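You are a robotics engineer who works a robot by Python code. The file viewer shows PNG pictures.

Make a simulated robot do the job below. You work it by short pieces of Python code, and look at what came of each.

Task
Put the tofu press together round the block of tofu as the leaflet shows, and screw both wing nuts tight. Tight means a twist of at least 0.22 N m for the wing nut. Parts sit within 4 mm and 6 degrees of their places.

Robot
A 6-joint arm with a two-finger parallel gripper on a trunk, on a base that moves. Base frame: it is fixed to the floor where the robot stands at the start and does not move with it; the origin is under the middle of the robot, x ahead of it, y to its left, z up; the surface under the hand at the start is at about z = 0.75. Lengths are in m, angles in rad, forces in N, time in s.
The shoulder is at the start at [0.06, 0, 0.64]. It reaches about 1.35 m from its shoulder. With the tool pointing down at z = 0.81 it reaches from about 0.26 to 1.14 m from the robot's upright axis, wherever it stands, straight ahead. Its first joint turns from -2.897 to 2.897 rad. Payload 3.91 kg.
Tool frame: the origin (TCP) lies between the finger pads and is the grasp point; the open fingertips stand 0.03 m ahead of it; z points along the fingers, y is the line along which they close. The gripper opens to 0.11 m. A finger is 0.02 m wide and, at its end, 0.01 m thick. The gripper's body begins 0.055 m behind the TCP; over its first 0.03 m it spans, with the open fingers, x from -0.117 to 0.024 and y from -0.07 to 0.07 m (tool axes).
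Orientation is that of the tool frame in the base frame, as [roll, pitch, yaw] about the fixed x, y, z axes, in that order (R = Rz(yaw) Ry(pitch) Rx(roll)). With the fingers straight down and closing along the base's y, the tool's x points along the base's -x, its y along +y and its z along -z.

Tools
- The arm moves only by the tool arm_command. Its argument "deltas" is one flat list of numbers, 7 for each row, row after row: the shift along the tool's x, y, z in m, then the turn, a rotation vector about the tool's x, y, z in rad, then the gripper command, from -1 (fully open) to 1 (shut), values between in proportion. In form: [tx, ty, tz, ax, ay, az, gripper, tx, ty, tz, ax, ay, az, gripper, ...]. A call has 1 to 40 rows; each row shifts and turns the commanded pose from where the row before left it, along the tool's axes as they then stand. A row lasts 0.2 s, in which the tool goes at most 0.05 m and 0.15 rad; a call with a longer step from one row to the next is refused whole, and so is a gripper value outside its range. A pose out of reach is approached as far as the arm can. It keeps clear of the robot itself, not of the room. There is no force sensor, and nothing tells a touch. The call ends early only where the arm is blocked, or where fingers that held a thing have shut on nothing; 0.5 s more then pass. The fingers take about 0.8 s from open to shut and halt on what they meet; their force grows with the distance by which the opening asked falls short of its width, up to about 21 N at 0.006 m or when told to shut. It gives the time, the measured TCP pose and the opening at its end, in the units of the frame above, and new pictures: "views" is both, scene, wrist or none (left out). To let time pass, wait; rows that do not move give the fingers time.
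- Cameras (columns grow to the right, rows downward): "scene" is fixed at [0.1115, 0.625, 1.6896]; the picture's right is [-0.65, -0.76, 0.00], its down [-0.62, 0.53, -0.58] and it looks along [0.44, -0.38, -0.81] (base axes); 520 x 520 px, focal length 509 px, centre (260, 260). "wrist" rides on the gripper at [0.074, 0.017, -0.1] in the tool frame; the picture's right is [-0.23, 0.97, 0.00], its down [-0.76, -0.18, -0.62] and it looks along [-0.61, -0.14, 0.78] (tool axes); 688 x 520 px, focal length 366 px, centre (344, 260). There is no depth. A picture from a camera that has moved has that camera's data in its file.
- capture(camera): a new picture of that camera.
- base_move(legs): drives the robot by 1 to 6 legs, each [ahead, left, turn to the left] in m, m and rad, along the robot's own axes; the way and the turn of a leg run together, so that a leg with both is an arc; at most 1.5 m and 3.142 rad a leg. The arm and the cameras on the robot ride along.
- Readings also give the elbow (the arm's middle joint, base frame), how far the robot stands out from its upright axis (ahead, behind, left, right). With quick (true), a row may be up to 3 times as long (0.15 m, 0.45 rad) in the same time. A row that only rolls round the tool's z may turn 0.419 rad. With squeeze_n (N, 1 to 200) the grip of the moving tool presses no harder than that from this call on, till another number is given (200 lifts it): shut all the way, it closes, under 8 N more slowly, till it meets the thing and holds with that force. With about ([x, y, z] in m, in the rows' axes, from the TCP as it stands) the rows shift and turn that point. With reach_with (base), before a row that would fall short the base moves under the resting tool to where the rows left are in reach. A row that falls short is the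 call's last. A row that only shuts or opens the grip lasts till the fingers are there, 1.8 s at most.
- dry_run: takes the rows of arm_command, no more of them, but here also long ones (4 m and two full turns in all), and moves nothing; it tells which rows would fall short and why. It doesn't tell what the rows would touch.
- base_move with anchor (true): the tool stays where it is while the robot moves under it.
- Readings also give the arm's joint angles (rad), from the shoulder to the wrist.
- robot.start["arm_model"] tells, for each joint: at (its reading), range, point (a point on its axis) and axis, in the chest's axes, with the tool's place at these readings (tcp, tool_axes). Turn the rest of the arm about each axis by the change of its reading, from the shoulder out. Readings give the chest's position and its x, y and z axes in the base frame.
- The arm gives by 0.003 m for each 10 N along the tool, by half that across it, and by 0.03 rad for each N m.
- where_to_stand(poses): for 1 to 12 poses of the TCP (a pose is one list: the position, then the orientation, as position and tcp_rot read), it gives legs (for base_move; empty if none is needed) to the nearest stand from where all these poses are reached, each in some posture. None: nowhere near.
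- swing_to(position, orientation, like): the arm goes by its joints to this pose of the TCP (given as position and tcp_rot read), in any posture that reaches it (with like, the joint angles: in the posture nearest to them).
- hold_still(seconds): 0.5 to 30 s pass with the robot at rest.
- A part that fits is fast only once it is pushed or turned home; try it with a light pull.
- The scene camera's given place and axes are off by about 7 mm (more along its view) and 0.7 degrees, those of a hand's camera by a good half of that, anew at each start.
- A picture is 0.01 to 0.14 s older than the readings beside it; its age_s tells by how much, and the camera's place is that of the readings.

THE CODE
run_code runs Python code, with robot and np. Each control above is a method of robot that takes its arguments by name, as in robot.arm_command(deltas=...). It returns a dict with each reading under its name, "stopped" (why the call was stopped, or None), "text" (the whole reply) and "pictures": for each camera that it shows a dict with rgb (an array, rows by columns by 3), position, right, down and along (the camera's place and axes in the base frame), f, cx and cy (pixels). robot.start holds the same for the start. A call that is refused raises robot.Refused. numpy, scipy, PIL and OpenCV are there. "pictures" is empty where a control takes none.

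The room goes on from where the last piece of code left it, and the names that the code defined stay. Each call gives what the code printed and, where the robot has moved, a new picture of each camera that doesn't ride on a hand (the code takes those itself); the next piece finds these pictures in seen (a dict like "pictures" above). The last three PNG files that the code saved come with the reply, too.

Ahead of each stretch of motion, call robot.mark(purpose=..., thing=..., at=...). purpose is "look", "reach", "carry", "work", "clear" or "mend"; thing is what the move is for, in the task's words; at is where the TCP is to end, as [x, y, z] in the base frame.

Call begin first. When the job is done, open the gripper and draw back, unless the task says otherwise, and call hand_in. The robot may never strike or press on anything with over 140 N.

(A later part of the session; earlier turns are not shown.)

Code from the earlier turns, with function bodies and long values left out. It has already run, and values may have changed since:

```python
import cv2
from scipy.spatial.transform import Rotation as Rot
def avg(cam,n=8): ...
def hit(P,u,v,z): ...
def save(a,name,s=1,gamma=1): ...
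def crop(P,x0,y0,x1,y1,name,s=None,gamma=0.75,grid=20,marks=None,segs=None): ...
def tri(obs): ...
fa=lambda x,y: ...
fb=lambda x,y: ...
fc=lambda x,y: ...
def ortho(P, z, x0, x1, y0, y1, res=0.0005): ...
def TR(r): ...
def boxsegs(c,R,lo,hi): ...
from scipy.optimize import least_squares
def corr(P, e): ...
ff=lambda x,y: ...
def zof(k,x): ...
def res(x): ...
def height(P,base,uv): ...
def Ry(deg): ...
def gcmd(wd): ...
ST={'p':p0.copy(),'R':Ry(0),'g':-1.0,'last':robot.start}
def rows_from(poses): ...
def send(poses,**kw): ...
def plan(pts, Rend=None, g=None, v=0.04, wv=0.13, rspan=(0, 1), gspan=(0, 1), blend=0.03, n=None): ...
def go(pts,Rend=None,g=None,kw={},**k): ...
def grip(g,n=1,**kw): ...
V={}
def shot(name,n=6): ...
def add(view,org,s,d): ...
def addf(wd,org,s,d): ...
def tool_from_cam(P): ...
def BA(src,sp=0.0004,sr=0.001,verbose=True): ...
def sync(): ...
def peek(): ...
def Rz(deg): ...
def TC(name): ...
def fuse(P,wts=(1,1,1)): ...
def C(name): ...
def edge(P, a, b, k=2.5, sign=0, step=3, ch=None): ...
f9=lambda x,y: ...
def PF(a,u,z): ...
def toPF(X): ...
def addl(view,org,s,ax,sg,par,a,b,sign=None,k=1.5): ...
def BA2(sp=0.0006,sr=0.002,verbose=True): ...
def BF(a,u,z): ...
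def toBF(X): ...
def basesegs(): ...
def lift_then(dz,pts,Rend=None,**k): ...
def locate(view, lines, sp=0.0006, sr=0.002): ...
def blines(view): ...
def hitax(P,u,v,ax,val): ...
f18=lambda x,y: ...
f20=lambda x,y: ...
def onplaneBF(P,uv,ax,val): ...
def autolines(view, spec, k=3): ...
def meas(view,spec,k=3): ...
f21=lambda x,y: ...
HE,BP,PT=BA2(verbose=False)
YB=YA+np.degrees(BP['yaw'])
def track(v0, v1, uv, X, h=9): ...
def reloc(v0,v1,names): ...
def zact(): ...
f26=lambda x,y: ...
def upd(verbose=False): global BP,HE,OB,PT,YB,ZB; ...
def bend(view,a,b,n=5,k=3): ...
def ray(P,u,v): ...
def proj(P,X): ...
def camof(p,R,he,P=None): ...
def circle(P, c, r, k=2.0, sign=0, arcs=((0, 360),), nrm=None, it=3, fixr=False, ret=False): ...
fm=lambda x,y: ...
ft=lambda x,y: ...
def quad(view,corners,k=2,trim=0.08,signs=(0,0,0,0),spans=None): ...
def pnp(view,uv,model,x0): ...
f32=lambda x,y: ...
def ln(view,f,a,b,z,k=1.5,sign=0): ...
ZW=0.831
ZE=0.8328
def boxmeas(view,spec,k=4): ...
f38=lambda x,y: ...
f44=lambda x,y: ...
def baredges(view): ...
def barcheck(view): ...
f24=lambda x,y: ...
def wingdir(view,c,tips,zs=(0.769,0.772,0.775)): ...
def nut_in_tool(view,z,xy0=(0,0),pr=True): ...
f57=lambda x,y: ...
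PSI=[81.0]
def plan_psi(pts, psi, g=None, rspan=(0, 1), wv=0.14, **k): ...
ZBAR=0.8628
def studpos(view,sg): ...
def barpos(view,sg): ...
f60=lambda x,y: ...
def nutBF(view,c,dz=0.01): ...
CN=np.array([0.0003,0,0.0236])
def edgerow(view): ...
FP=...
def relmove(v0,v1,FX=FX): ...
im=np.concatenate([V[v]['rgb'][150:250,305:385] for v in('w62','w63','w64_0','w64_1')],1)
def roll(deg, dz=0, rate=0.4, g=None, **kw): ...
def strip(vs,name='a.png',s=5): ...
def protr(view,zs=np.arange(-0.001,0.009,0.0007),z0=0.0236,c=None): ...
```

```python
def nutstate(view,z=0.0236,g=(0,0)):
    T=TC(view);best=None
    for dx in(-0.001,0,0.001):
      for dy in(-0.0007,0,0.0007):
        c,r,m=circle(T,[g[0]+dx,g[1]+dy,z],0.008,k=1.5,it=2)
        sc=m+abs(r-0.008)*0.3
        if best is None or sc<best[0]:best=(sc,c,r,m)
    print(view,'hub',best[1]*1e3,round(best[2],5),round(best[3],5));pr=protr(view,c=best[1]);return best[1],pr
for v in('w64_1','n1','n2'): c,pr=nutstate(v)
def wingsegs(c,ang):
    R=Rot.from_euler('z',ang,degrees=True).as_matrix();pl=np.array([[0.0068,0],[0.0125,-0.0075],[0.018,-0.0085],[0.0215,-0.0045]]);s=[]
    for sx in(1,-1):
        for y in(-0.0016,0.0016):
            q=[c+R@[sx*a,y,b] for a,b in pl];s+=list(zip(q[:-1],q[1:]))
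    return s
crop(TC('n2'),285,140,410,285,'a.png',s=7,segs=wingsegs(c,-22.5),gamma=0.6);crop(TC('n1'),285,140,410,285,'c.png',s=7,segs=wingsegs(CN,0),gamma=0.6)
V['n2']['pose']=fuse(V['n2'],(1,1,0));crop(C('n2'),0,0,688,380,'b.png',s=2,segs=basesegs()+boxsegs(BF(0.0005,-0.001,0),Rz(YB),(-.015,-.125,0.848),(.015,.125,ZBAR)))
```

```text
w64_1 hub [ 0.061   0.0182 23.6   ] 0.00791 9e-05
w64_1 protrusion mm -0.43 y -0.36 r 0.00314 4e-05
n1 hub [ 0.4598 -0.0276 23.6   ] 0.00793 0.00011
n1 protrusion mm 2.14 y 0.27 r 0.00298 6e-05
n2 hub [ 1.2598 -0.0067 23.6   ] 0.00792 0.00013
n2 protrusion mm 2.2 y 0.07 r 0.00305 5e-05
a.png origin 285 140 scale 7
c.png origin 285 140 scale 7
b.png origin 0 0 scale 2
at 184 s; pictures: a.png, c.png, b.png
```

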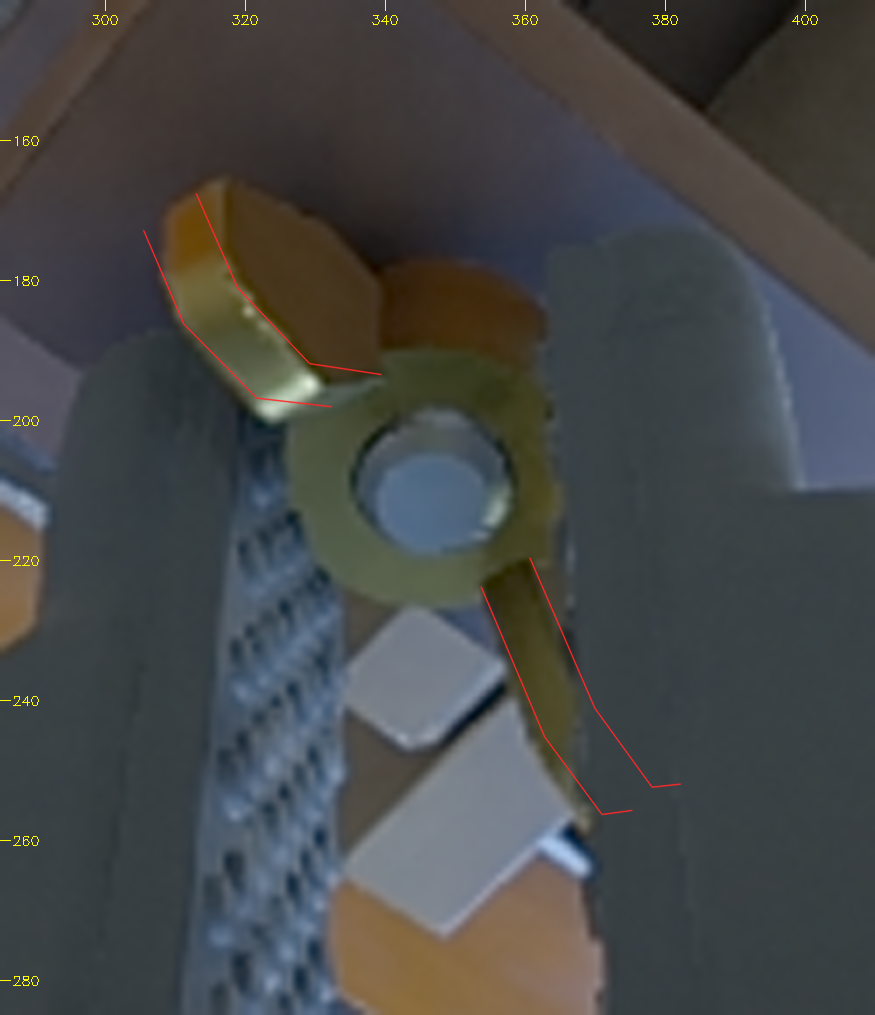

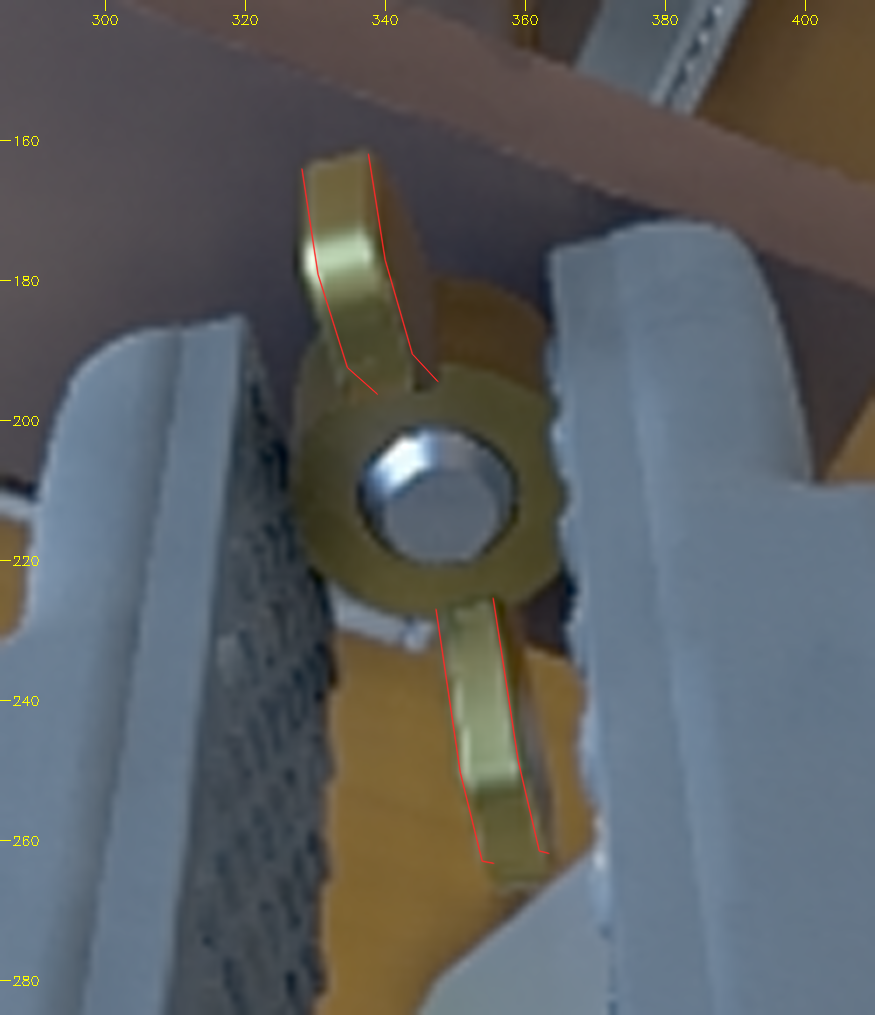

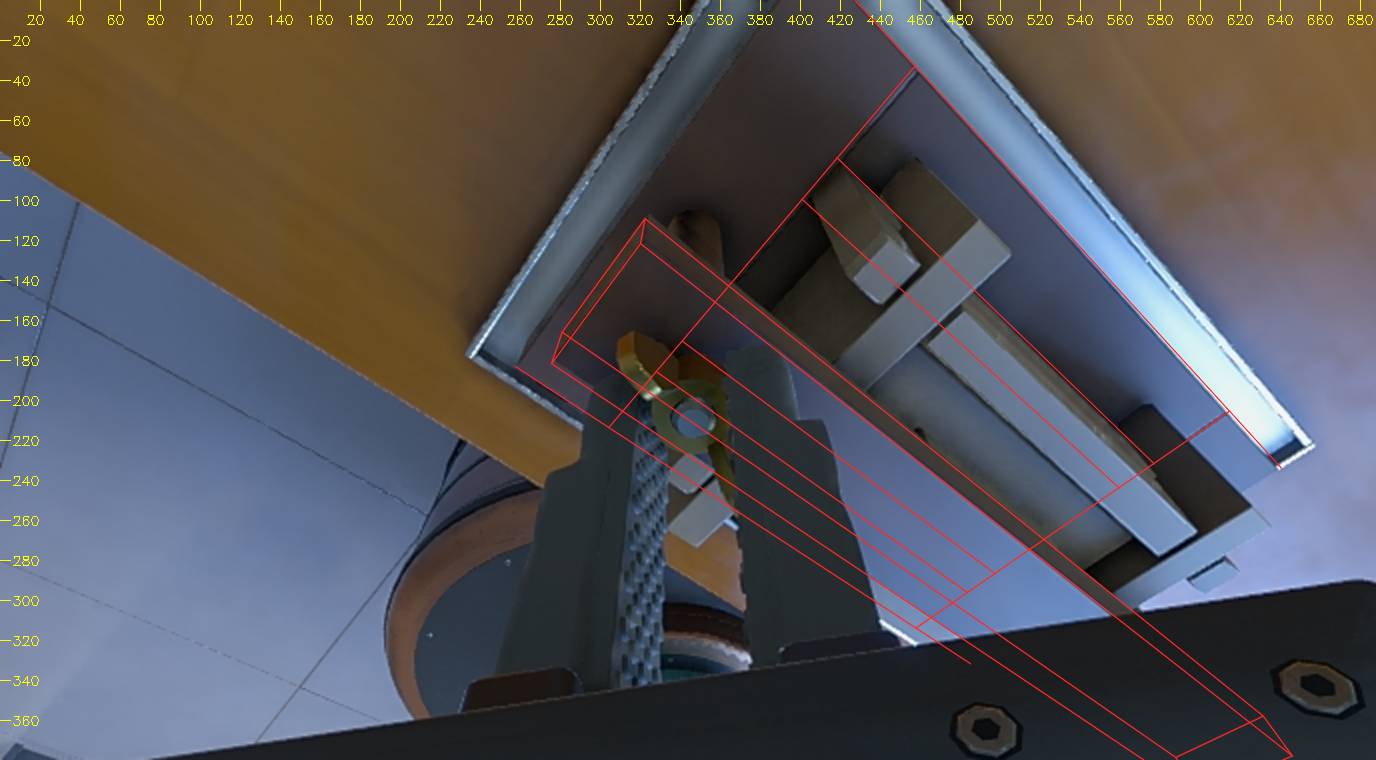

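```python
T=TC('w58');c58=np.array([0.0003,-0.0002,0.0245])
for h in(0.009,0.01,0.011):
    print(h,circle(T,c58+[0,0,h],0.00805,k=1.5,arcs=((15,70),),fixr=True))
f58=lambda x,y:(250+x/6,110+y/6);print('bottom rim',hitax(T,*f58(605,412),0,0.0003+0.0078))
print('n1 bottom rim',hitax(TC('n1'),285+455/7,140+281/7,0,0.00046+0.0077),'n2',hitax(TC('n2'),285+440/7,140+259/7,0,0.00126+0.0077))
def barmid(view,sg,c,u0=0.03,u1=0.075):
    # distance of the bar's mid line from the nut's axis, as a function of the bar's depth below the nut's top
    V[view]['pose']=fuse(V[view],(1,1,0));P=C(view);p,R=V[view]['pose'];E=[]
    for a in(0.0155,-0.0145):
        e,m=edge(P,proj(P,BF(a,sg*u0,ZBAR)),proj(P,BF(a,sg*u1,ZBAR)),k=4);E.append(e)
    n=toBF(p+R@c);out=[]
    for d in(0.012,0.016):
        A=[np.array([toBF(hit(P,*q,n[2]-d)) for q in e]) for e in E]
        aa=[x[:,0].mean()+0.003*(n[1]-x[:,1].mean()) for x in A];out.append(((aa[0]+aa[1])/2-n[0],aa[0]-aa[1]))
    print(view,'nut top z',n[2].round(4),'offset,width at 12 and 16 mm',np.array(out).ravel()*1e3)
barmid('w64_1',1,np.array([0.0003,0,0.0236]),0.0,0.05);barmid('n1',1,np.array([0.0004,0,0.0236]),0.0,0.05);barmid('n2',1,np.array([0.00126,0,0.0236]),-0.02,0.02)
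crop(C('n1'),0,0,688,380,'b.png',s=2,segs=boxsegs(BF(0.0005,-0.001,0),Rz(YB),(-.015,-.125,0.848),(.015,.125,ZBAR)))
```

```text
0.009 (array([ 0.0008, -0.0004,  0.0335]), np.float64(0.008049999846639844), 4.1994109591056775e-05)
0.01 (array([ 0.0003, -0.0004,  0.0345]), np.float64(0.00804999932767423), 4.230451535383248e-05)
0.011 (array([-0.0002, -0.0005,  0.0355]), np.float64(0.008049999367276753), 5.411315937576058e-05)
bottom rim [0.0081 0.0032 0.0335]
n1 bottom rim [0.0082 0.0029 0.0323] n2 [0.009  0.0022 0.0336]
w64_1 nut top z 0.8798 offset,width at 12 and 16 mm [ 3.0896 28.6307  0.9843 29.5182]
n1 nut top z 0.8786 offset,width at 12 and 16 mm [-0.3481 29.0416  1.6615 29.9407]
n2 nut top z 0.8781 offset,width at 12 and 16 mm [ 1.543  29.0899 -0.0894 29.9882]
b.png origin 0 0 scale 2
at 184 s; pictures: b.png
```

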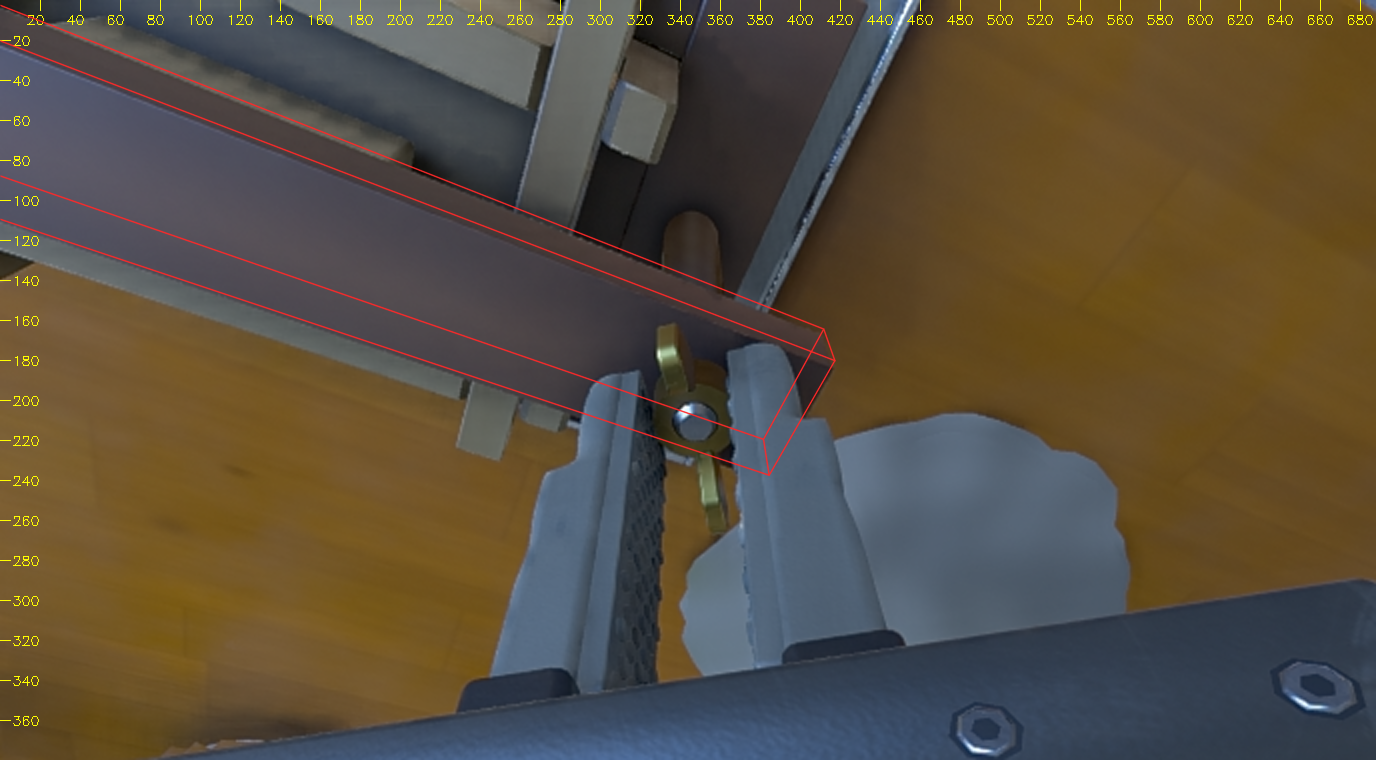

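```python
def rollrows(deg,g,dz=0,rate=0.41,dxy=(0,0)):
    A=np.radians(abs(deg))
    if A>0.45:
        n=int(np.ceil((A-0.28)/rate));steps=[0.14]+[(A-0.28)/n]*n+[0.14]
    else:
        n=int(np.ceil(A/min(rate,0.14)));steps=[A/n]*n
    rows=[[0,0,0,0,0,float(np.sign(deg)*s),g] for s in steps];rows[0][2]+=dz/2;rows[-1][2]+=dz/2;return rows
def sendrows(rows,**kw):
    r=robot.arm_command(deltas=[float(v) for row in rows for v in row],**kw)
    for row in rows:
        ST['p']=ST['p']+ST['R']@row[:3];ST['R']=ST['R']@Rot.from_rotvec(row[3:6]).as_matrix();ST['g']=row[6];PSI[0]-=np.degrees(row[5])
    ST['last']=r;p,R=TR(r)
    print('t',r['clock'],'psi',round(PSI[0],1),'pos',p,'err mm',np.round((p-ST['p'])*1e3,1),'mrad',np.round(Rot.from_matrix(R@ST['R'].T).as_rotvec()*1e3,1),'w',r['gripper_width'],'q7',r['joint angles'][6],'stopped',r['stopped'])
    if r['stopped']: raise RuntimeError(r['text'])
    return r
GO=gcmd(0.052)
r=sendrows([[0,0,-0.0012,0,0,0,1],[0,0,0,0,0,0,GO]]+rollrows(-178,GO));peek();shot('n3')
c,pr=nutstate('n3');crop(TC('n3'),240,110,460,290,'a.png',s=5,segs=wingsegs(c,-21),gamma=0.6)
```

```text
t 186.7 psi 72.0 pos [0.3767 0.527  0.9007] err mm [ 0.2 -0.1  0.4] mrad [-3.  -2.8 -0. ] w 0.0519 q7 -0.223 stopped None
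 peek: cam [0.3771 0.5259 0.9012] cam-cmd mm [ 0.6 -1.2  0.9] mrad [-0.7 -1.1  1.8]
n3 hub [-1.1388  0.1094 23.6   ] 0.00805 3e-05
n3 protrusion mm 2.34 y 0.17 r 0.00296 7e-05
a.png origin 240 110 scale 5
at 187 s; pictures: scene, a.png
```

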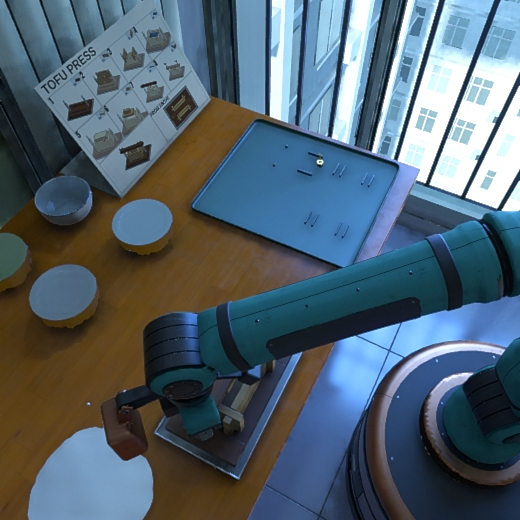

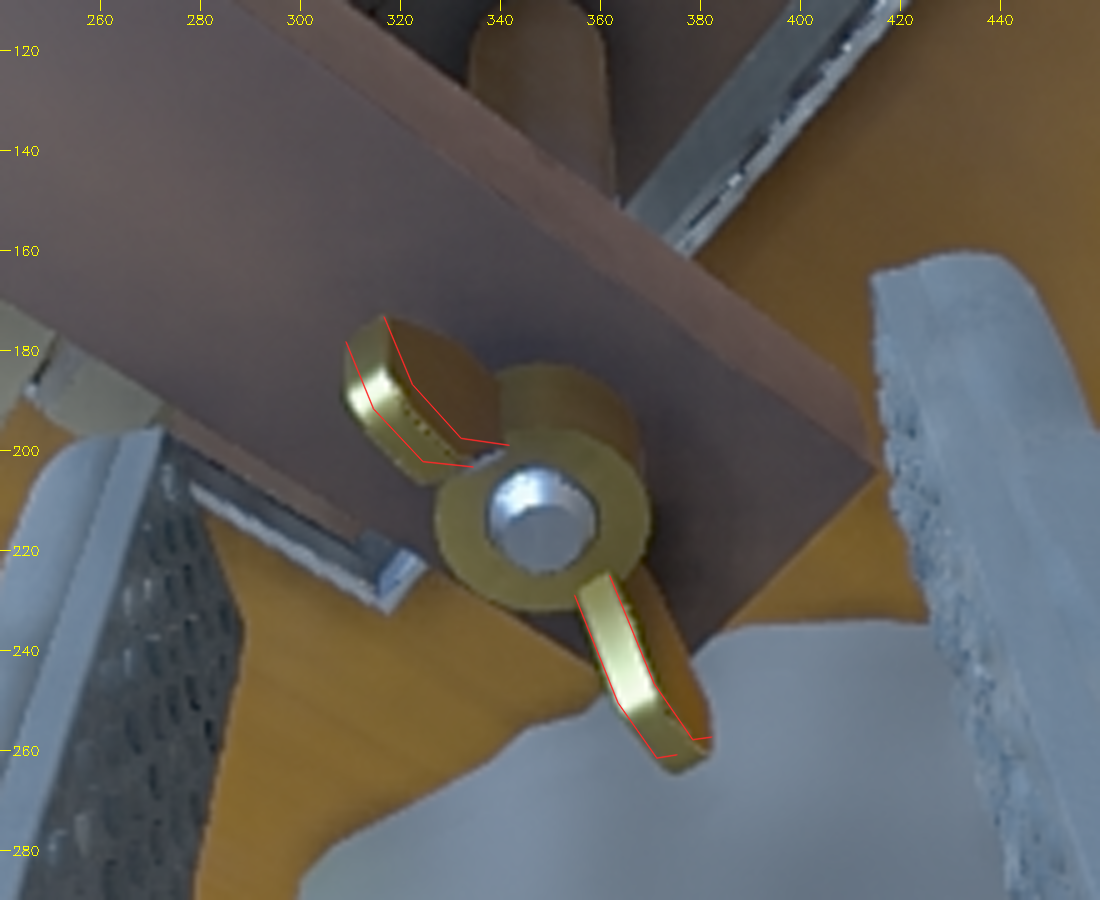

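```python
r=sendrows([[-0.0009,0.0001,0,0,0,0,gcmd(0.03)],[0,0,0,0,0,0,1]]+rollrows(178,1,dz=0.0005),squeeze_n=14);peek();shot('n4');c,pr=nutstate('n4');barmid('n4',1,c,-0.02,0.02)
strip(['n2','n3','n4'],s=4)
if r['gripper_width']<0.0153 and pr<0.004:
    r=sendrows([[0,0,0,0,0,0,GO]]+rollrows(-179,GO)+[[0,0,0,0,0,0,1]]+rollrows(179,1,dz=0.0006));peek();shot('n5');c,pr=nutstate('n5');barmid('n5',1,c,-0.02,0.02)
    strip(['n2','n4','n5'],s=4)
```

```text
t 190.8 psi -106.0 pos [0.3767 0.5273 0.902 ] err mm [ 0.1 -0.7  2.2] mrad [ 0.8 -0.7  2.5] w 0.0146 q7 2.88 stopped None
 peek: cam [0.3781 0.5278 0.9011] cam-cmd mm [ 1.5 -0.2  1.3] mrad [ 0.  -0.8  1.7]
n4 hub [ 0.2935 -0.0547 23.6   ] 0.00791 0.00012
n4 protrusion mm 3.13 y 0.08 r 0.00307 8e-05
n4 nut top z 0.8779 offset,width at 12 and 16 mm [ 1.1487 29.3897 -0.4967 30.2972]
t 197.5 psi -106.0 pos [0.3767 0.5271 0.9021] err mm [ 0.1 -0.9  2.9] mrad [-4.6  1.9 -0.5] w 0.0146 q7 2.883 stopped None
 peek: cam [0.378  0.5272 0.8999] cam-cmd mm [ 1.4 -0.8  0.7] mrad [-5.1  1.2 -0.9]
n5 hub [ 0.6349  0.2538 23.6   ] 0.00798 0.00014
n5 protrusion mm 2.97 y 0.05 r 0.00302 4e-05
n5 nut top z 0.8774 offset,width at 12 and 16 mm [ 0.8897 29.4148 -0.774  30.326 ]
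at 197 s; pictures: scene, a.png
```

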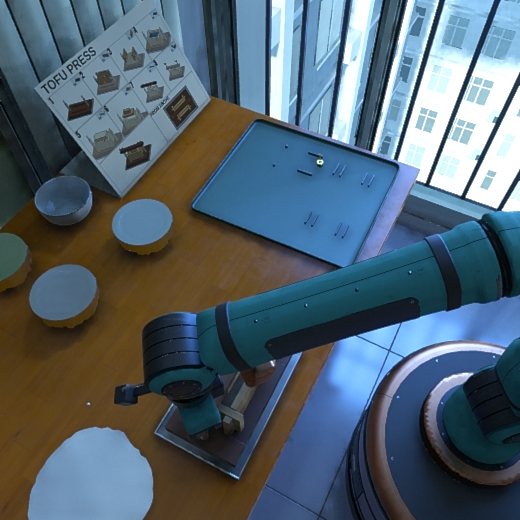

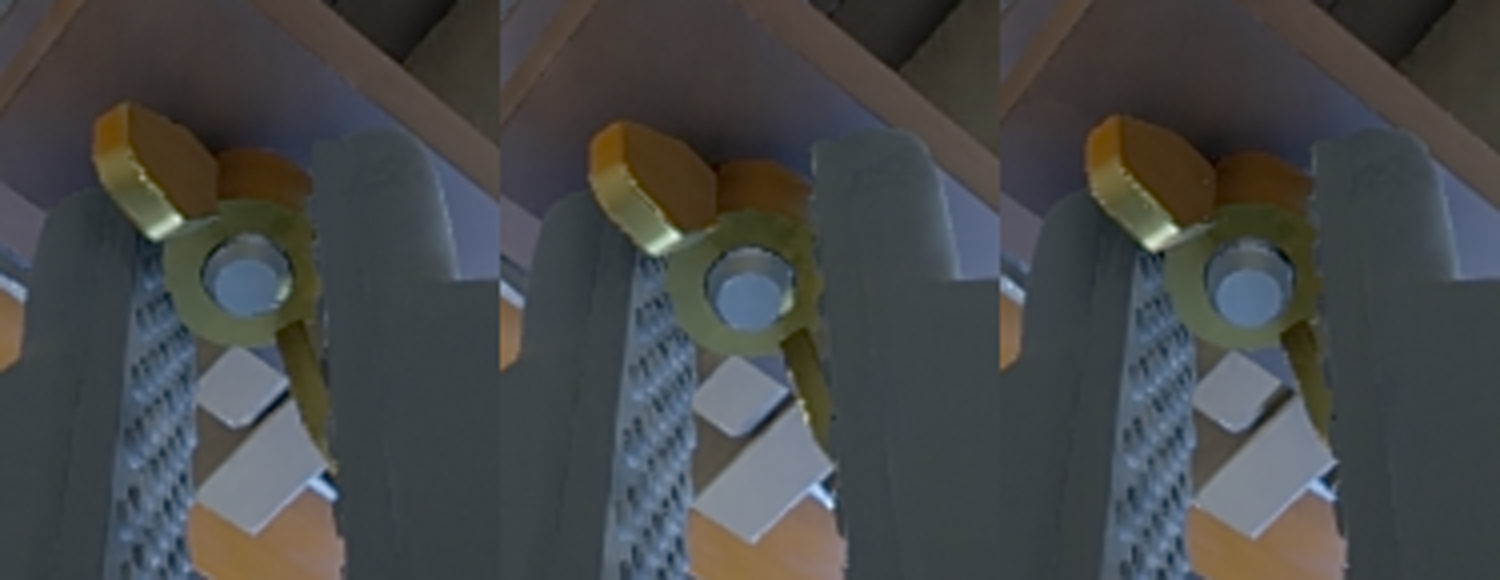

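```python
barmid('n3',1,nutstate('n3')[0],0.0,0.05)
k=6
for i in range(2):
    r=sendrows([[0,0,0,0,0,0,GO]]+rollrows(-180,GO));shot('n%d'%k);c,pr=nutstate('n%d'%k);barmid('n%d'%k,1,c,0.0,0.05);k+=1
    if pr>0.0046: break
    r=sendrows([[0,0,0,0,0,0,1]]+rollrows(180,1,dz=0.0006));peek();shot('n%d'%k);c,pr=nutstate('n%d'%k);barmid('n%d'%k,1,c,-0.02,0.02);k+=1
    if r['gripper_width']>0.0153: break
strip(['n%d'%j for j in range(6,k)],s=3)
```

```text
n3 hub [-1.1388  0.1094 23.6   ] 0.00805 3e-05
n3 protrusion mm 2.34 y 0.17 r 0.00296 7e-05
n3 nut top z 0.8773 offset,width at 12 and 16 mm [ 0.084  29.2873  1.8485 30.1917]
t 200.5 psi 74.0 pos [0.3769 0.5278 0.9023] err mm [ 0.3 -0.2  3.1] mrad [-3.8  4.8  2. ] w 0.0522 q7 -0.264 stopped None
n6 hub [ 0.6208  0.0943 23.6   ] 0.00799 5e-05
n6 protrusion mm 3.81 y 0.26 r 0.00308 6e-05
n6 nut top z 0.8781 offset,width at 12 and 16 mm [ 0.3553 29.5845  2.0157 30.4962]
t 204.4 psi -106.0 pos [0.3768 0.5283 0.9011] err mm [0.2 0.3 2.5] mrad [-2.4 -1.  -3.5] w 0.0143 q7 2.887 stopped None
 peek: cam [0.3782 0.527  0.8997] cam-cmd mm [ 1.6 -1.   1.1] mrad [-4.   0.9 -2.9]
n7 hub [ 0.4271  0.0776 23.6   ] 0.00791 0.00011
n7 protrusion mm 4.02 y 0.16 r 0.00307 7e-05
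n7 nut top z 0.8768 offset,width at 12 and 16 mm [ 0.8066 29.4637 -0.8616 30.3753]
t 207.3 psi 74.0 pos [0.3771 0.5279 0.9014] err mm [ 0.5 -0.1  2.8] mrad [-1.8  1.1  1. ] w 0.0521 q7 -0.262 stopped None
n8 hub [-0.2327  0.5172 23.6   ] 0.00798 4e-05
n8 protrusion mm 3.92 y 0.47 r 0.00295 7e-05
n8 nut top z 0.8775 offset,width at 12 and 16 mm [-0.577  31.1689  1.0752 32.1303]
t 211.4 psi -106.0 pos [0.3773 0.5276 0.8986] err mm [ 0.7 -0.4  0.6] mrad [ 0.7  2.5 -1.5] w 0.0145 q7 2.882 stopped None
 peek: cam [0.3785 0.5271 0.899 ] cam-cmd mm [ 1.9 -0.9  1. ] mrad [ 1.   2.9 -0.7]
n9 hub [ 0.3462  0.0738 23.6   ] 0.00793 0.00013
n9 protrusion mm 4.7 y 0.13 r 0.00311 7e-05
n9 nut top z 0.8752 offset,width at 12 and 16 mm [ 0.3062 29.816  -1.3776 30.7373]
at 211 s; pictures: scene, a.png
```

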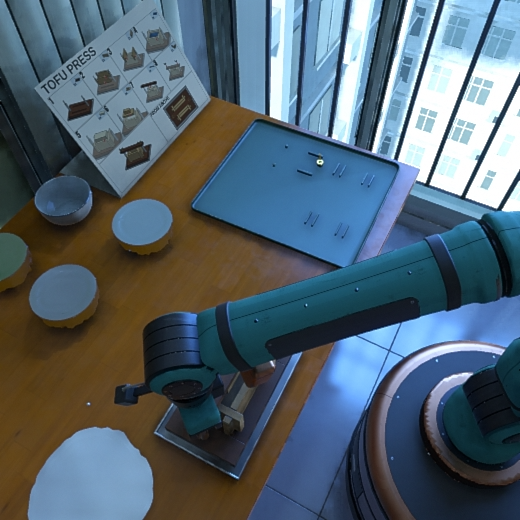

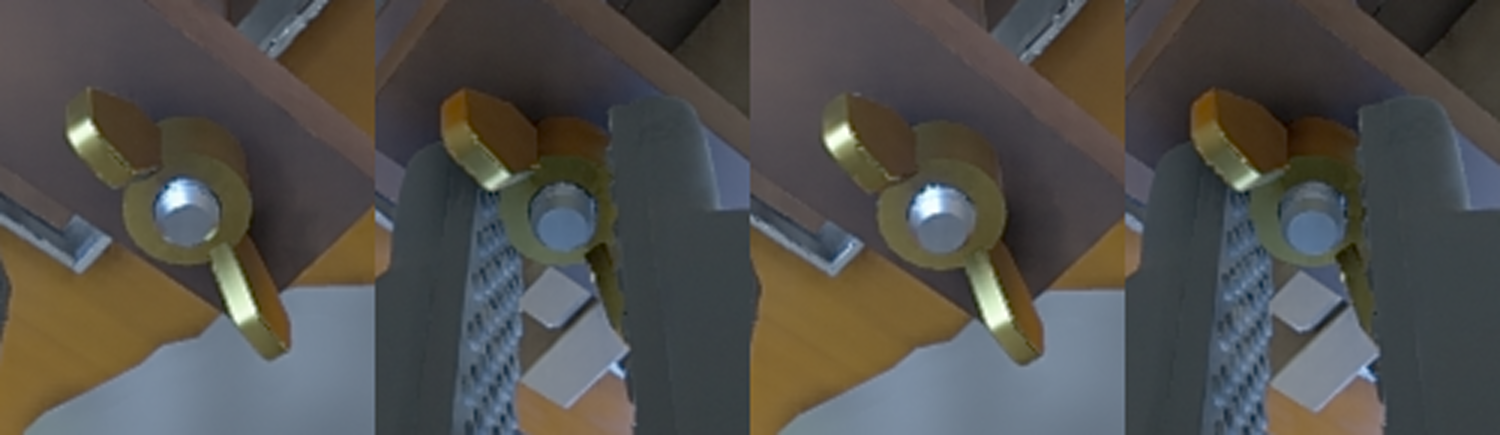

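```python
def wingang(view,c=None):
    T=TC(view);c=np.array([0.0003,0,0.0236]) if c is None else c;im=V[view]['rgb']+3;ym=np.clip((np.log((im[...,0]+im[...,1])/2/im[...,2])-0.1)/0.35,0,1)
    best=[]
    for a in np.arange(-45,45.1,1):
        R=Rot.from_euler('z',a,degrees=True).as_matrix();pl=np.array([[0.008,0],[0.0115,-0.008],[0.018,-0.009],[0.0215,-0.0045],[0.018,0.002],[0.008,0.007]])
        pts=np.array([proj(T,c+R@[x,y,z]) for x,z in pl for y in(-0.0016,0.0016)])-0.5
        m=np.zeros(ym.shape,np.uint8);cv2.fillConvexPoly(m,cv2.convexHull((pts*16).astype(np.int32)),1,shift=4)
        ring=cv2.dilate(m,np.ones((7,7),np.uint8))-m;hub=np.zeros_like(m);e=np.c_[np.cos(np.arange(0,6.3,.2)),np.sin(np.arange(0,6.3,.2)),np.zeros(32)]*0.0088
        cv2.fillConvexPoly(hub,cv2.convexHull(np.r_[proj(T,c+e),proj(T,c+e+[0,0,0.01])].astype(np.int32)),1)
        best.append((ym[(m>0)&(hub==0)].mean()-ym[(ring>0)&(hub==0)].mean(),a))
    s,a=max(best);return a,round(s,2)
print([(v,wingang(v)) for v in('w64_1','n1','n2','n4','n5','n6','n7','n9')])
def give():
    P=robot.capture(camera='wrist')['pictures']['wrist'];a=Rot.from_matrix(tool_from_cam(P)[1]@ST['R'].T).as_rotvec()[2];b=Rot.from_matrix(TR(ST['last'])[1]@ST['R'].T).as_rotvec()[2]
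    q=ST['last']['joint angles'];c=(-(q[0]+q[6])-np.radians(PSI[0])+np.pi)%(2*np.pi)-np.pi;return np.round(np.array([a,b,c])*1e3,1)
r=sendrows([[0,0,0,0,0,0,GO]]+rollrows(-220,GO));shot('n10');c,pr=nutstate('n10');print(wingang('n10',c),give())
crop(TC('n10'),240,110,460,290,'a.png',s=5,segs=wingsegs(c,19),gamma=0.6)
```

```text
[('w64_1', (np.float64(-1.0), np.float32(0.81))), ('n1', (np.float64(0.0), np.float32(0.74))), ('n2', (np.float64(-22.0), np.float32(0.49))), ('n4', (np.float64(-24.0), np.float32(0.64))), ('n5', (np.float64(-24.0), np.float32(0.54))), ('n6', (np.float64(-24.0), np.float32(0.73))), ('n7', (np.float64(-24.0), np.float32(0.6))), ('n9', (np.float64(-26.0), np.float32(0.58)))]
t 214.7 psi 114.0 pos [0.3775 0.5281 0.8987] err mm [0.9 0.1 0.7] mrad [-2.1 -2.7  1.9] w 0.0523 q7 -0.958 stopped None
n10 hub [ 0.3309  0.4311 23.6   ] 0.00796 6e-05
n10 protrusion mm 4.81 y 0.45 r 0.00301 5e-05
(np.float64(17.0), np.float32(0.56)) [ 3.1  1.9 -0.7]
a.png origin 240 110 scale 5
at 215 s; pictures: scene, a.png
```

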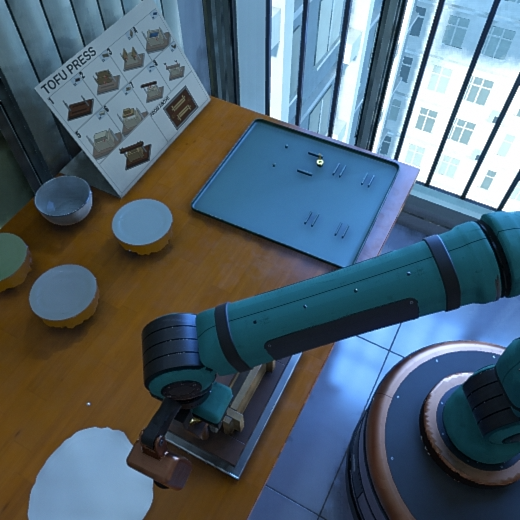

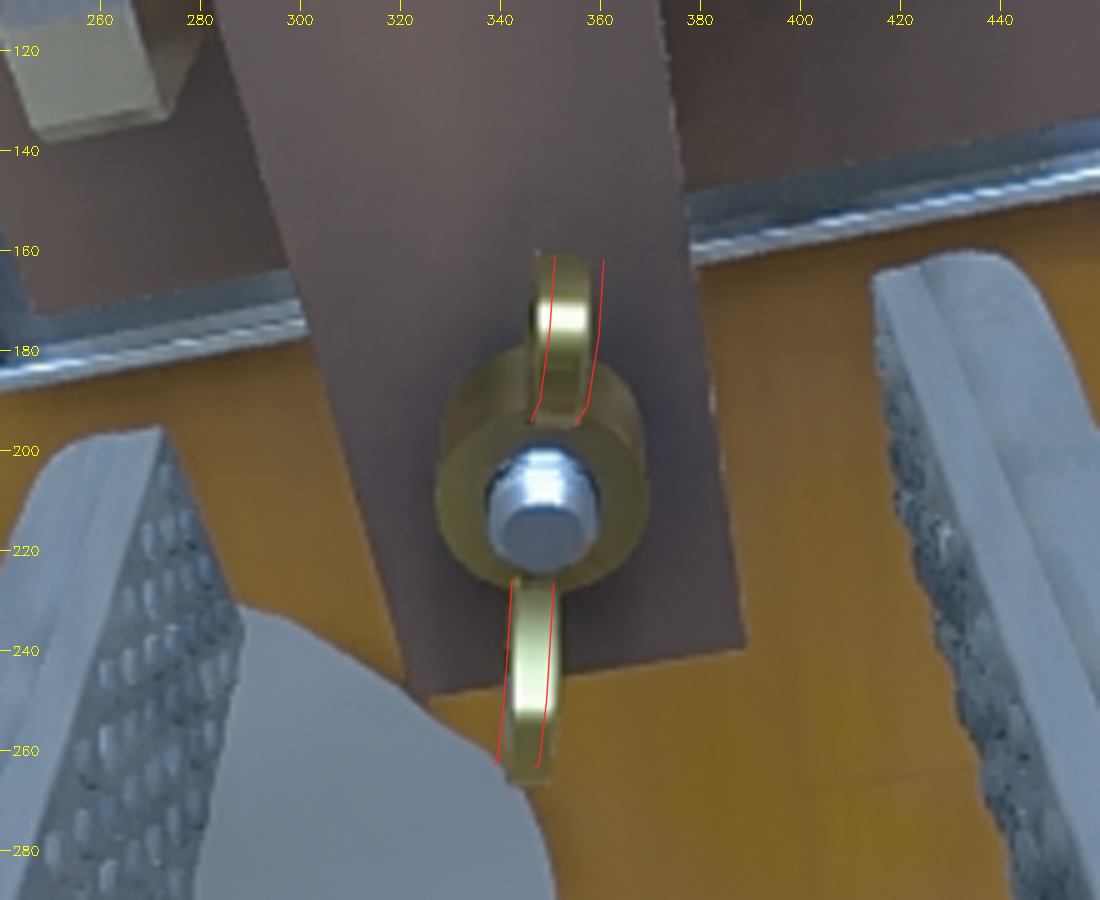

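```python
r=sendrows([[0,0,0,0,0,0,1]]+rollrows(220,1,dz=0.0007));shot('n11');c,pr=nutstate('n11');print(wingang('n11',c),give());barmid('n11',1,c,-0.02,0.02)
strip(['n9','n10','n11'],s=4)
```

```text
t 219.2 psi -106.0 pos [0.3772 0.5279 0.8982] err mm [ 0.6 -0.1  0.9] mrad [ 2.7 -1.4  2.5] w 0.0145 q7 2.88 stopped None
n11 hub [ 0.2839  0.1979 23.6   ] 0.00792 0.00011
n11 protrusion mm 5.62 y 0.18 r 0.00303 9e-05
(np.float64(19.0), np.float32(0.71)) [3.3 2.5 1. ]
n11 nut top z 0.8752 offset,width at 12 and 16 mm [-0.0626 29.7345 -1.7342 30.6521]
at 219 s; pictures: scene, a.png
```

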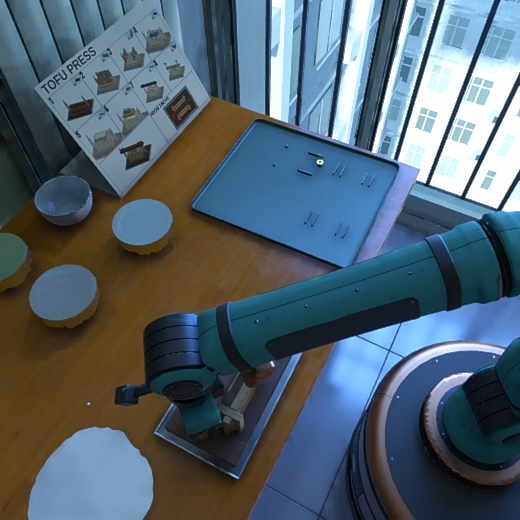

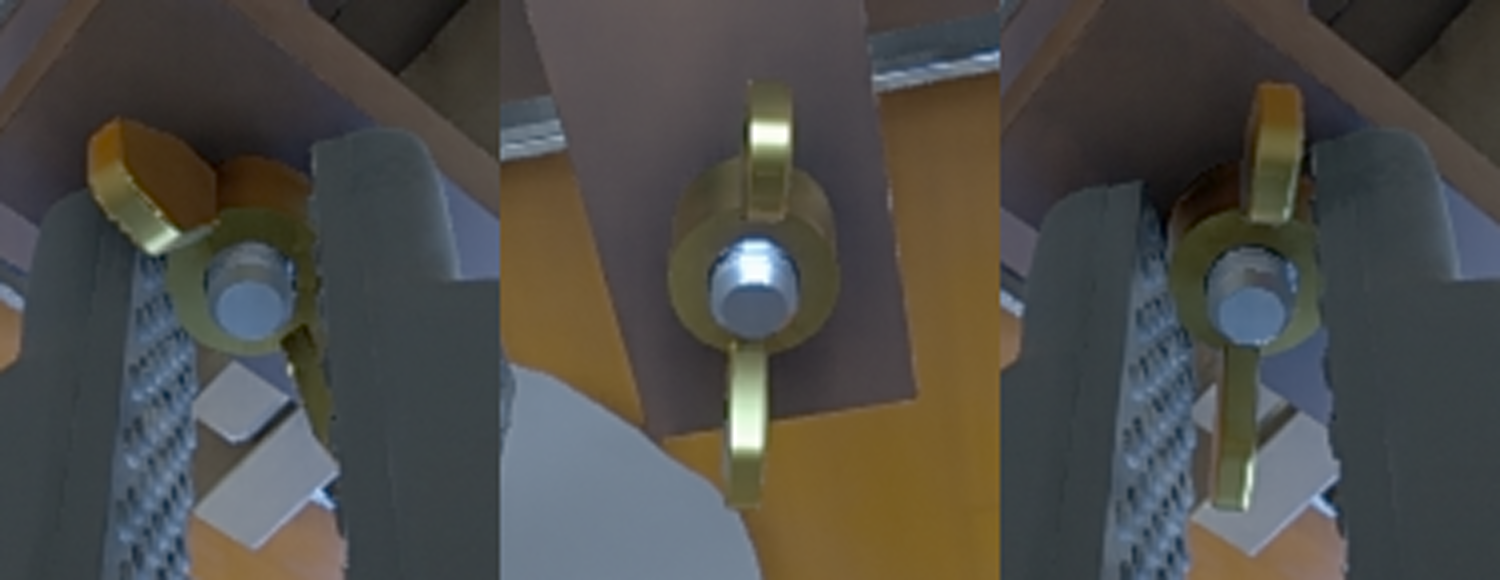

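```python
k=12
def steps(first,maxn,psimin,step=40):
    global k
    vs=[]
    for i in range(maxn):
        s=min(step,PSI[0]-psimin)
        if s<5 and not(first and i==0): break
        if first and i==0: s=step
        r=sendrows((first if i==0 else [])+rollrows(s,1,dz=0.00125*s/360));nm='n%d'%k;k+=1;shot(nm,4);vs.append(nm);wa=wingang(nm);gv=give();print('   ',nm,wa,gv)
        if wa[0]<13 or gv.mean()>7: strip(vs[-4:],s=3);return True
    strip(vs[-4:],s=3);return False
print(steps([[0,0,0,0,0,0,GO]]+rollrows(-180,GO)+[[0,0,0,0,0,0,1]],5,-106))
```

```text
t 224.6 psi 34.0 pos [0.3774 0.5278 0.8982] err mm [ 0.8 -0.2  1. ] mrad [0.2 6.2 6.2] w 0.0145 q7 0.428 stopped None
    n12 (np.float64(22.0), np.float32(0.64)) [8.3 6.2 8.6]
True
at 225 s; pictures: scene, a.png
```

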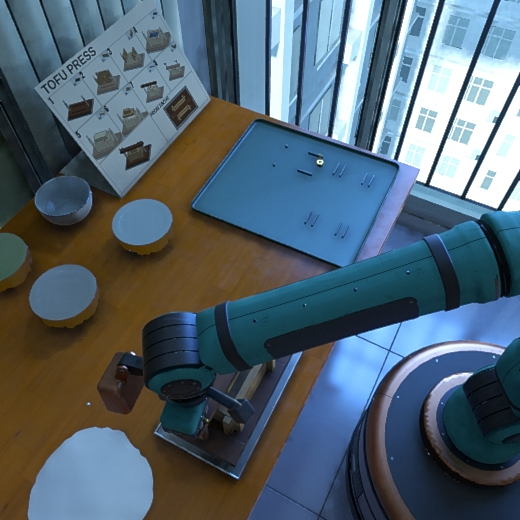

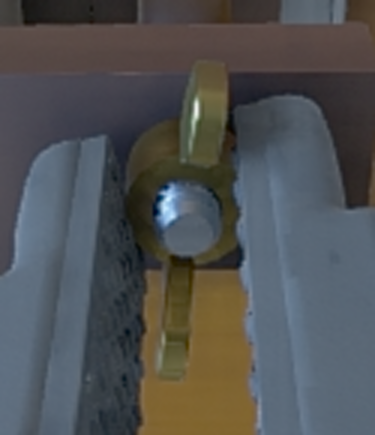

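```python
def steps(first,maxn,psimin,step=40):
    global k
    vs=[]
    for i in range(maxn):
        s=min(step,PSI[0]-psimin)
        if first and i==0: s=step
        if s<5: break
        r=sendrows((first if i==0 else [])+rollrows(s,1,dz=0.00125*s/360));nm='n%d'%k;k+=1;shot(nm,4);vs.append(nm);wa=wingang(nm);gv=give();print('   ',nm,wa,gv)
        if wa[0]<13 or gv.mean()>11: strip(vs[-4:],s=3);return True
    strip(vs[-4:],s=3);return False
print(steps([],4,-106,35));c,pr=nutstate('n%d'%(k-1))
```

```text
t 225.9 psi -1.0 pos [0.3774 0.5278 0.8981] err mm [ 0.8 -0.2  1.1] mrad [-0.5  6.   0.9] w 0.0145 q7 1.047 stopped None
    n13 (np.float64(22.0), np.float32(0.76)) [0.1 0.9 0.5]
t 227.1 psi -36.0 pos [0.3774 0.5276 0.8993] err mm [ 0.8 -0.4  2.4] mrad [-3.9 -0.9 -0.3] w 0.0145 q7 1.66 stopped None
    n14 (np.float64(22.0), np.float32(0.59)) [ 2.4 -0.3 -0.7]
t 228.3 psi -71.0 pos [0.3774 0.5277 0.8992] err mm [ 0.8 -0.3  2.4] mrad [-5.   2.1  6.6] w 0.0145 q7 2.265 stopped None
    n15 (np.float64(22.0), np.float32(0.69)) [6.2 6.6 5.2]
t 229.5 psi -106.0 pos [0.3774 0.5276 0.8991] err mm [ 0.8 -0.4  2.4] mrad [-1.8  1.1  0.5] w 0.0145 q7 2.882 stopped None
    n16 (np.float64(21.0), np.float32(0.67)) [ 1.6  0.5 -1. ]
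False
n16 hub [ 0.5084  0.028  23.6   ] 0.00791 0.00013
n16 protrusion mm 6.01 y 0.08 r 0.003 8e-05
at 229 s; pictures: scene, a.png
```

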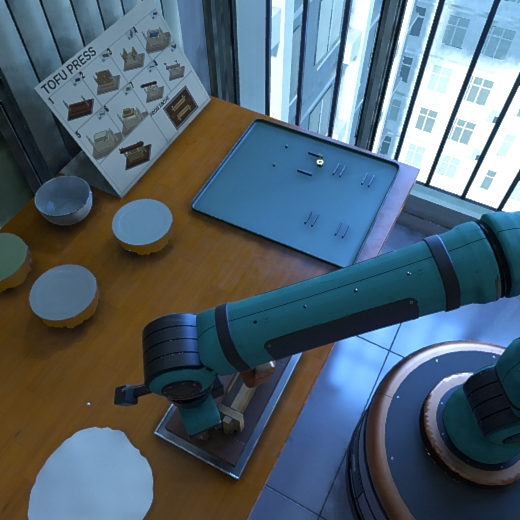

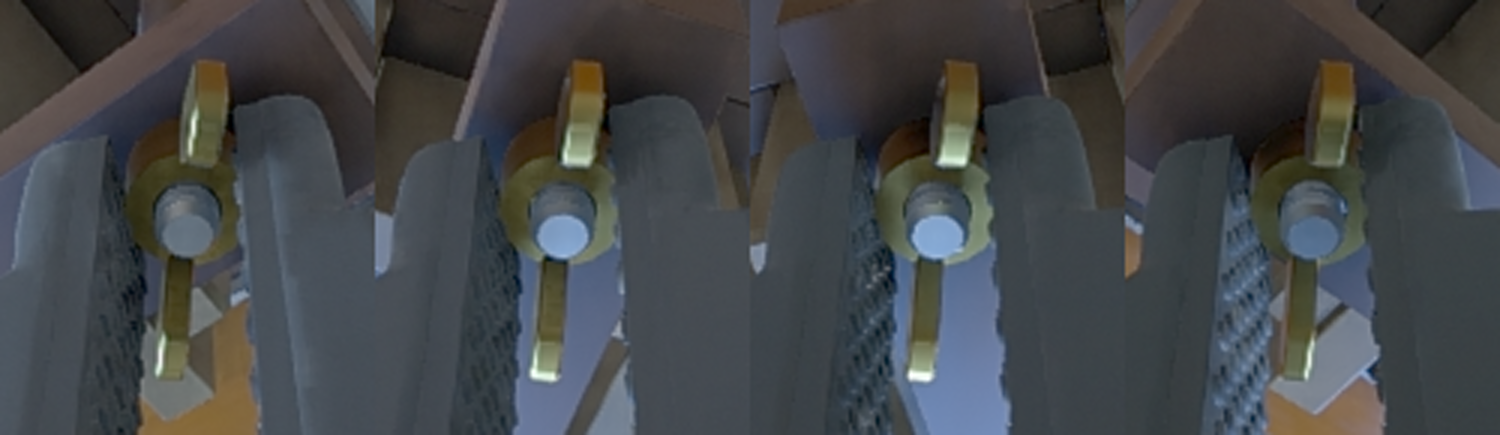

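```python
print(steps([[0,0,0,0,0,0,GO]]+rollrows(-180,GO)+[[0,0,0,0,0,0,1]],5,-106,36));c,pr=nutstate('n%d'%(k-1))
```

```text
t 235.0 psi 38.0 pos [0.3788 0.5276 0.8977] err mm [ 2.2 -0.4  1.1] mrad [ 6.1 -0.3  2.4] w 0.0151 q7 0.365 stopped None
    n17 (np.float64(3.0), np.float32(0.66)) [2.4 2.4 1.8]
True
n17 hub [ 0.58    0.0053 23.6   ] 0.00796 0.0001
n17 protrusion mm 6.22 y 0.13 r 0.00309 9e-05
at 235 s; pictures: scene, a.png
```

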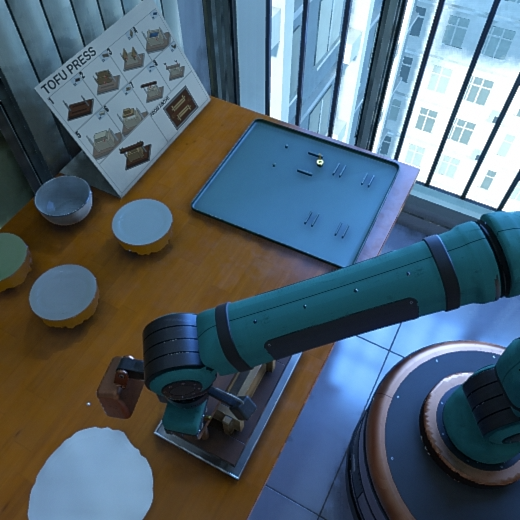

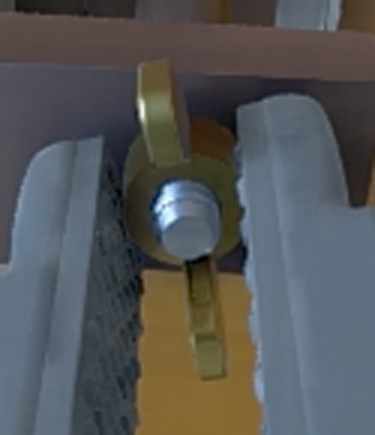

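```python
def tight(seq,lim=14,**kw):
    global k
    vs=[]
    for s in seq:
        r=sendrows(rollrows(s,1,rate=0.41 if s>26 else 0.12),**kw);nm='n%d'%k;k+=1;shot(nm,4);vs.append(nm);wa=wingang(nm);gv=give();print('   ',nm,'wing',wa,'nut angle',PSI[0]-wa[0],'give',gv)
        if gv.mean()>lim or r['gripper_width']>0.0165: break
    strip(vs[-4:],s=3)
tight([24,5,4,4,4])
```

```text
t 236.3 psi 14.0 pos [0.3776 0.5274 0.8966] err mm [ 1.  -0.6  0. ] mrad [-3.2  2.3  1.3] w 0.0142 q7 0.785 stopped None
    n18 wing (np.float64(-22.0), np.float32(0.7)) nut angle 35.99999999999998 give [2.9 1.3 1.7]
t 237.1 psi 9.0 pos [0.3777 0.5273 0.8967] err mm [ 1.1 -0.7  0.1] mrad [ 2.7 -0.6  7.5] w 0.0143 q7 0.869 stopped None
    n19 wing (np.float64(-26.0), np.float32(0.68)) nut angle 34.99999999999998 give [8.3 7.5 4.9]
t 237.8 psi 5.0 pos [0.3778 0.5274 0.8968] err mm [ 1.2 -0.6  0.2] mrad [ 2.7 -0.8  5.3] w 0.0147 q7 0.937 stopped None
    n20 wing (np.float64(-28.0), np.float32(0.68)) nut angle 32.99999999999998 give [6.2 5.3 6.7]
t 238.4 psi 1.0 pos [0.3779 0.5274 0.8968] err mm [ 1.3 -0.6  0.2] mrad [-0.6  2.  11.1] w 0.0145 q7 1.002 stopped None
    n21 wing (np.float64(-30.0), np.float32(0.68)) nut angle 30.99999999999998 give [11.7 11.1 10.5]
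t 239.2 psi -3.0 pos [0.3778 0.5274 0.8967] err mm [ 1.2 -0.6  0.1] mrad [1.6 0.9 9.8] w 0.015 q7 1.072 stopped None
    n22 wing (np.float64(-31.0), np.float32(0.72)) nut angle 27.99999999999998 give [11.7  9.8 10.4]
at 239 s; pictures: scene, a.png
```

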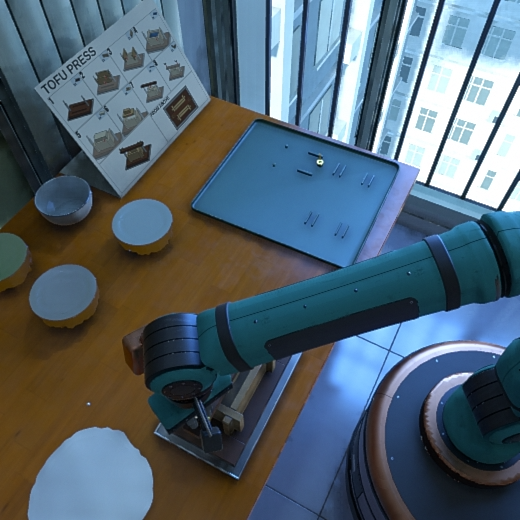

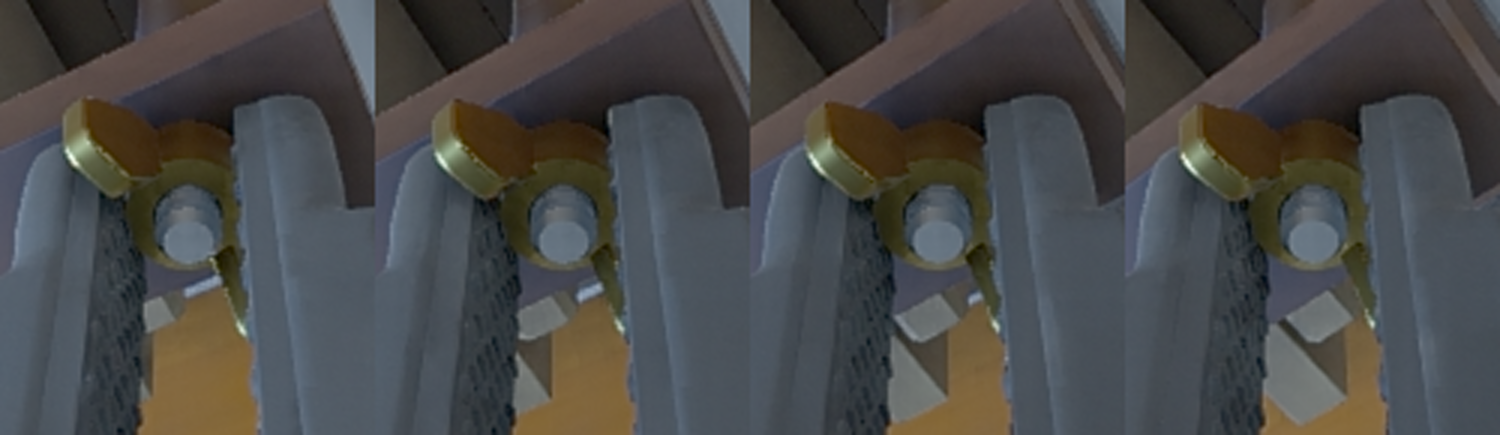

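```python
robot.mark(purpose='work',thing='first wing nut',at=[float(v) for v in ST['p']])
tight([4,4,4],lim=15,squeeze_n=200)
```

```text
t 240.0 psi -7.0 pos [0.3778 0.5274 0.8967] err mm [ 1.2 -0.6  0.1] mrad [ 0.9  2.9 11.6] w 0.0149 q7 1.14 stopped None
    n23 wing (np.float64(-31.0), np.float32(0.71)) nut angle 23.99999999999998 give [12.7 11.6 12.2]
t 240.8 psi -11.0 pos [0.3778 0.5273 0.8967] err mm [ 1.2 -0.7  0.1] mrad [ 0.8  0.9 11.4] w 0.0149 q7 1.21 stopped None
    n24 wing (np.float64(-31.0), np.float32(0.7)) nut angle 19.99999999999998 give [12.1 11.4 12. ]
t 241.5 psi -15.0 pos [0.3778 0.5273 0.8967] err mm [ 1.2 -0.7  0.1] mrad [ 4.   1.  11.2] w 0.015 q7 1.278 stopped None
    n25 wing (np.float64(-31.0), np.float32(0.67)) nut angle 15.999999999999979 give [14.6 11.2 13.8]
at 241 s; pictures: scene, a.png
```

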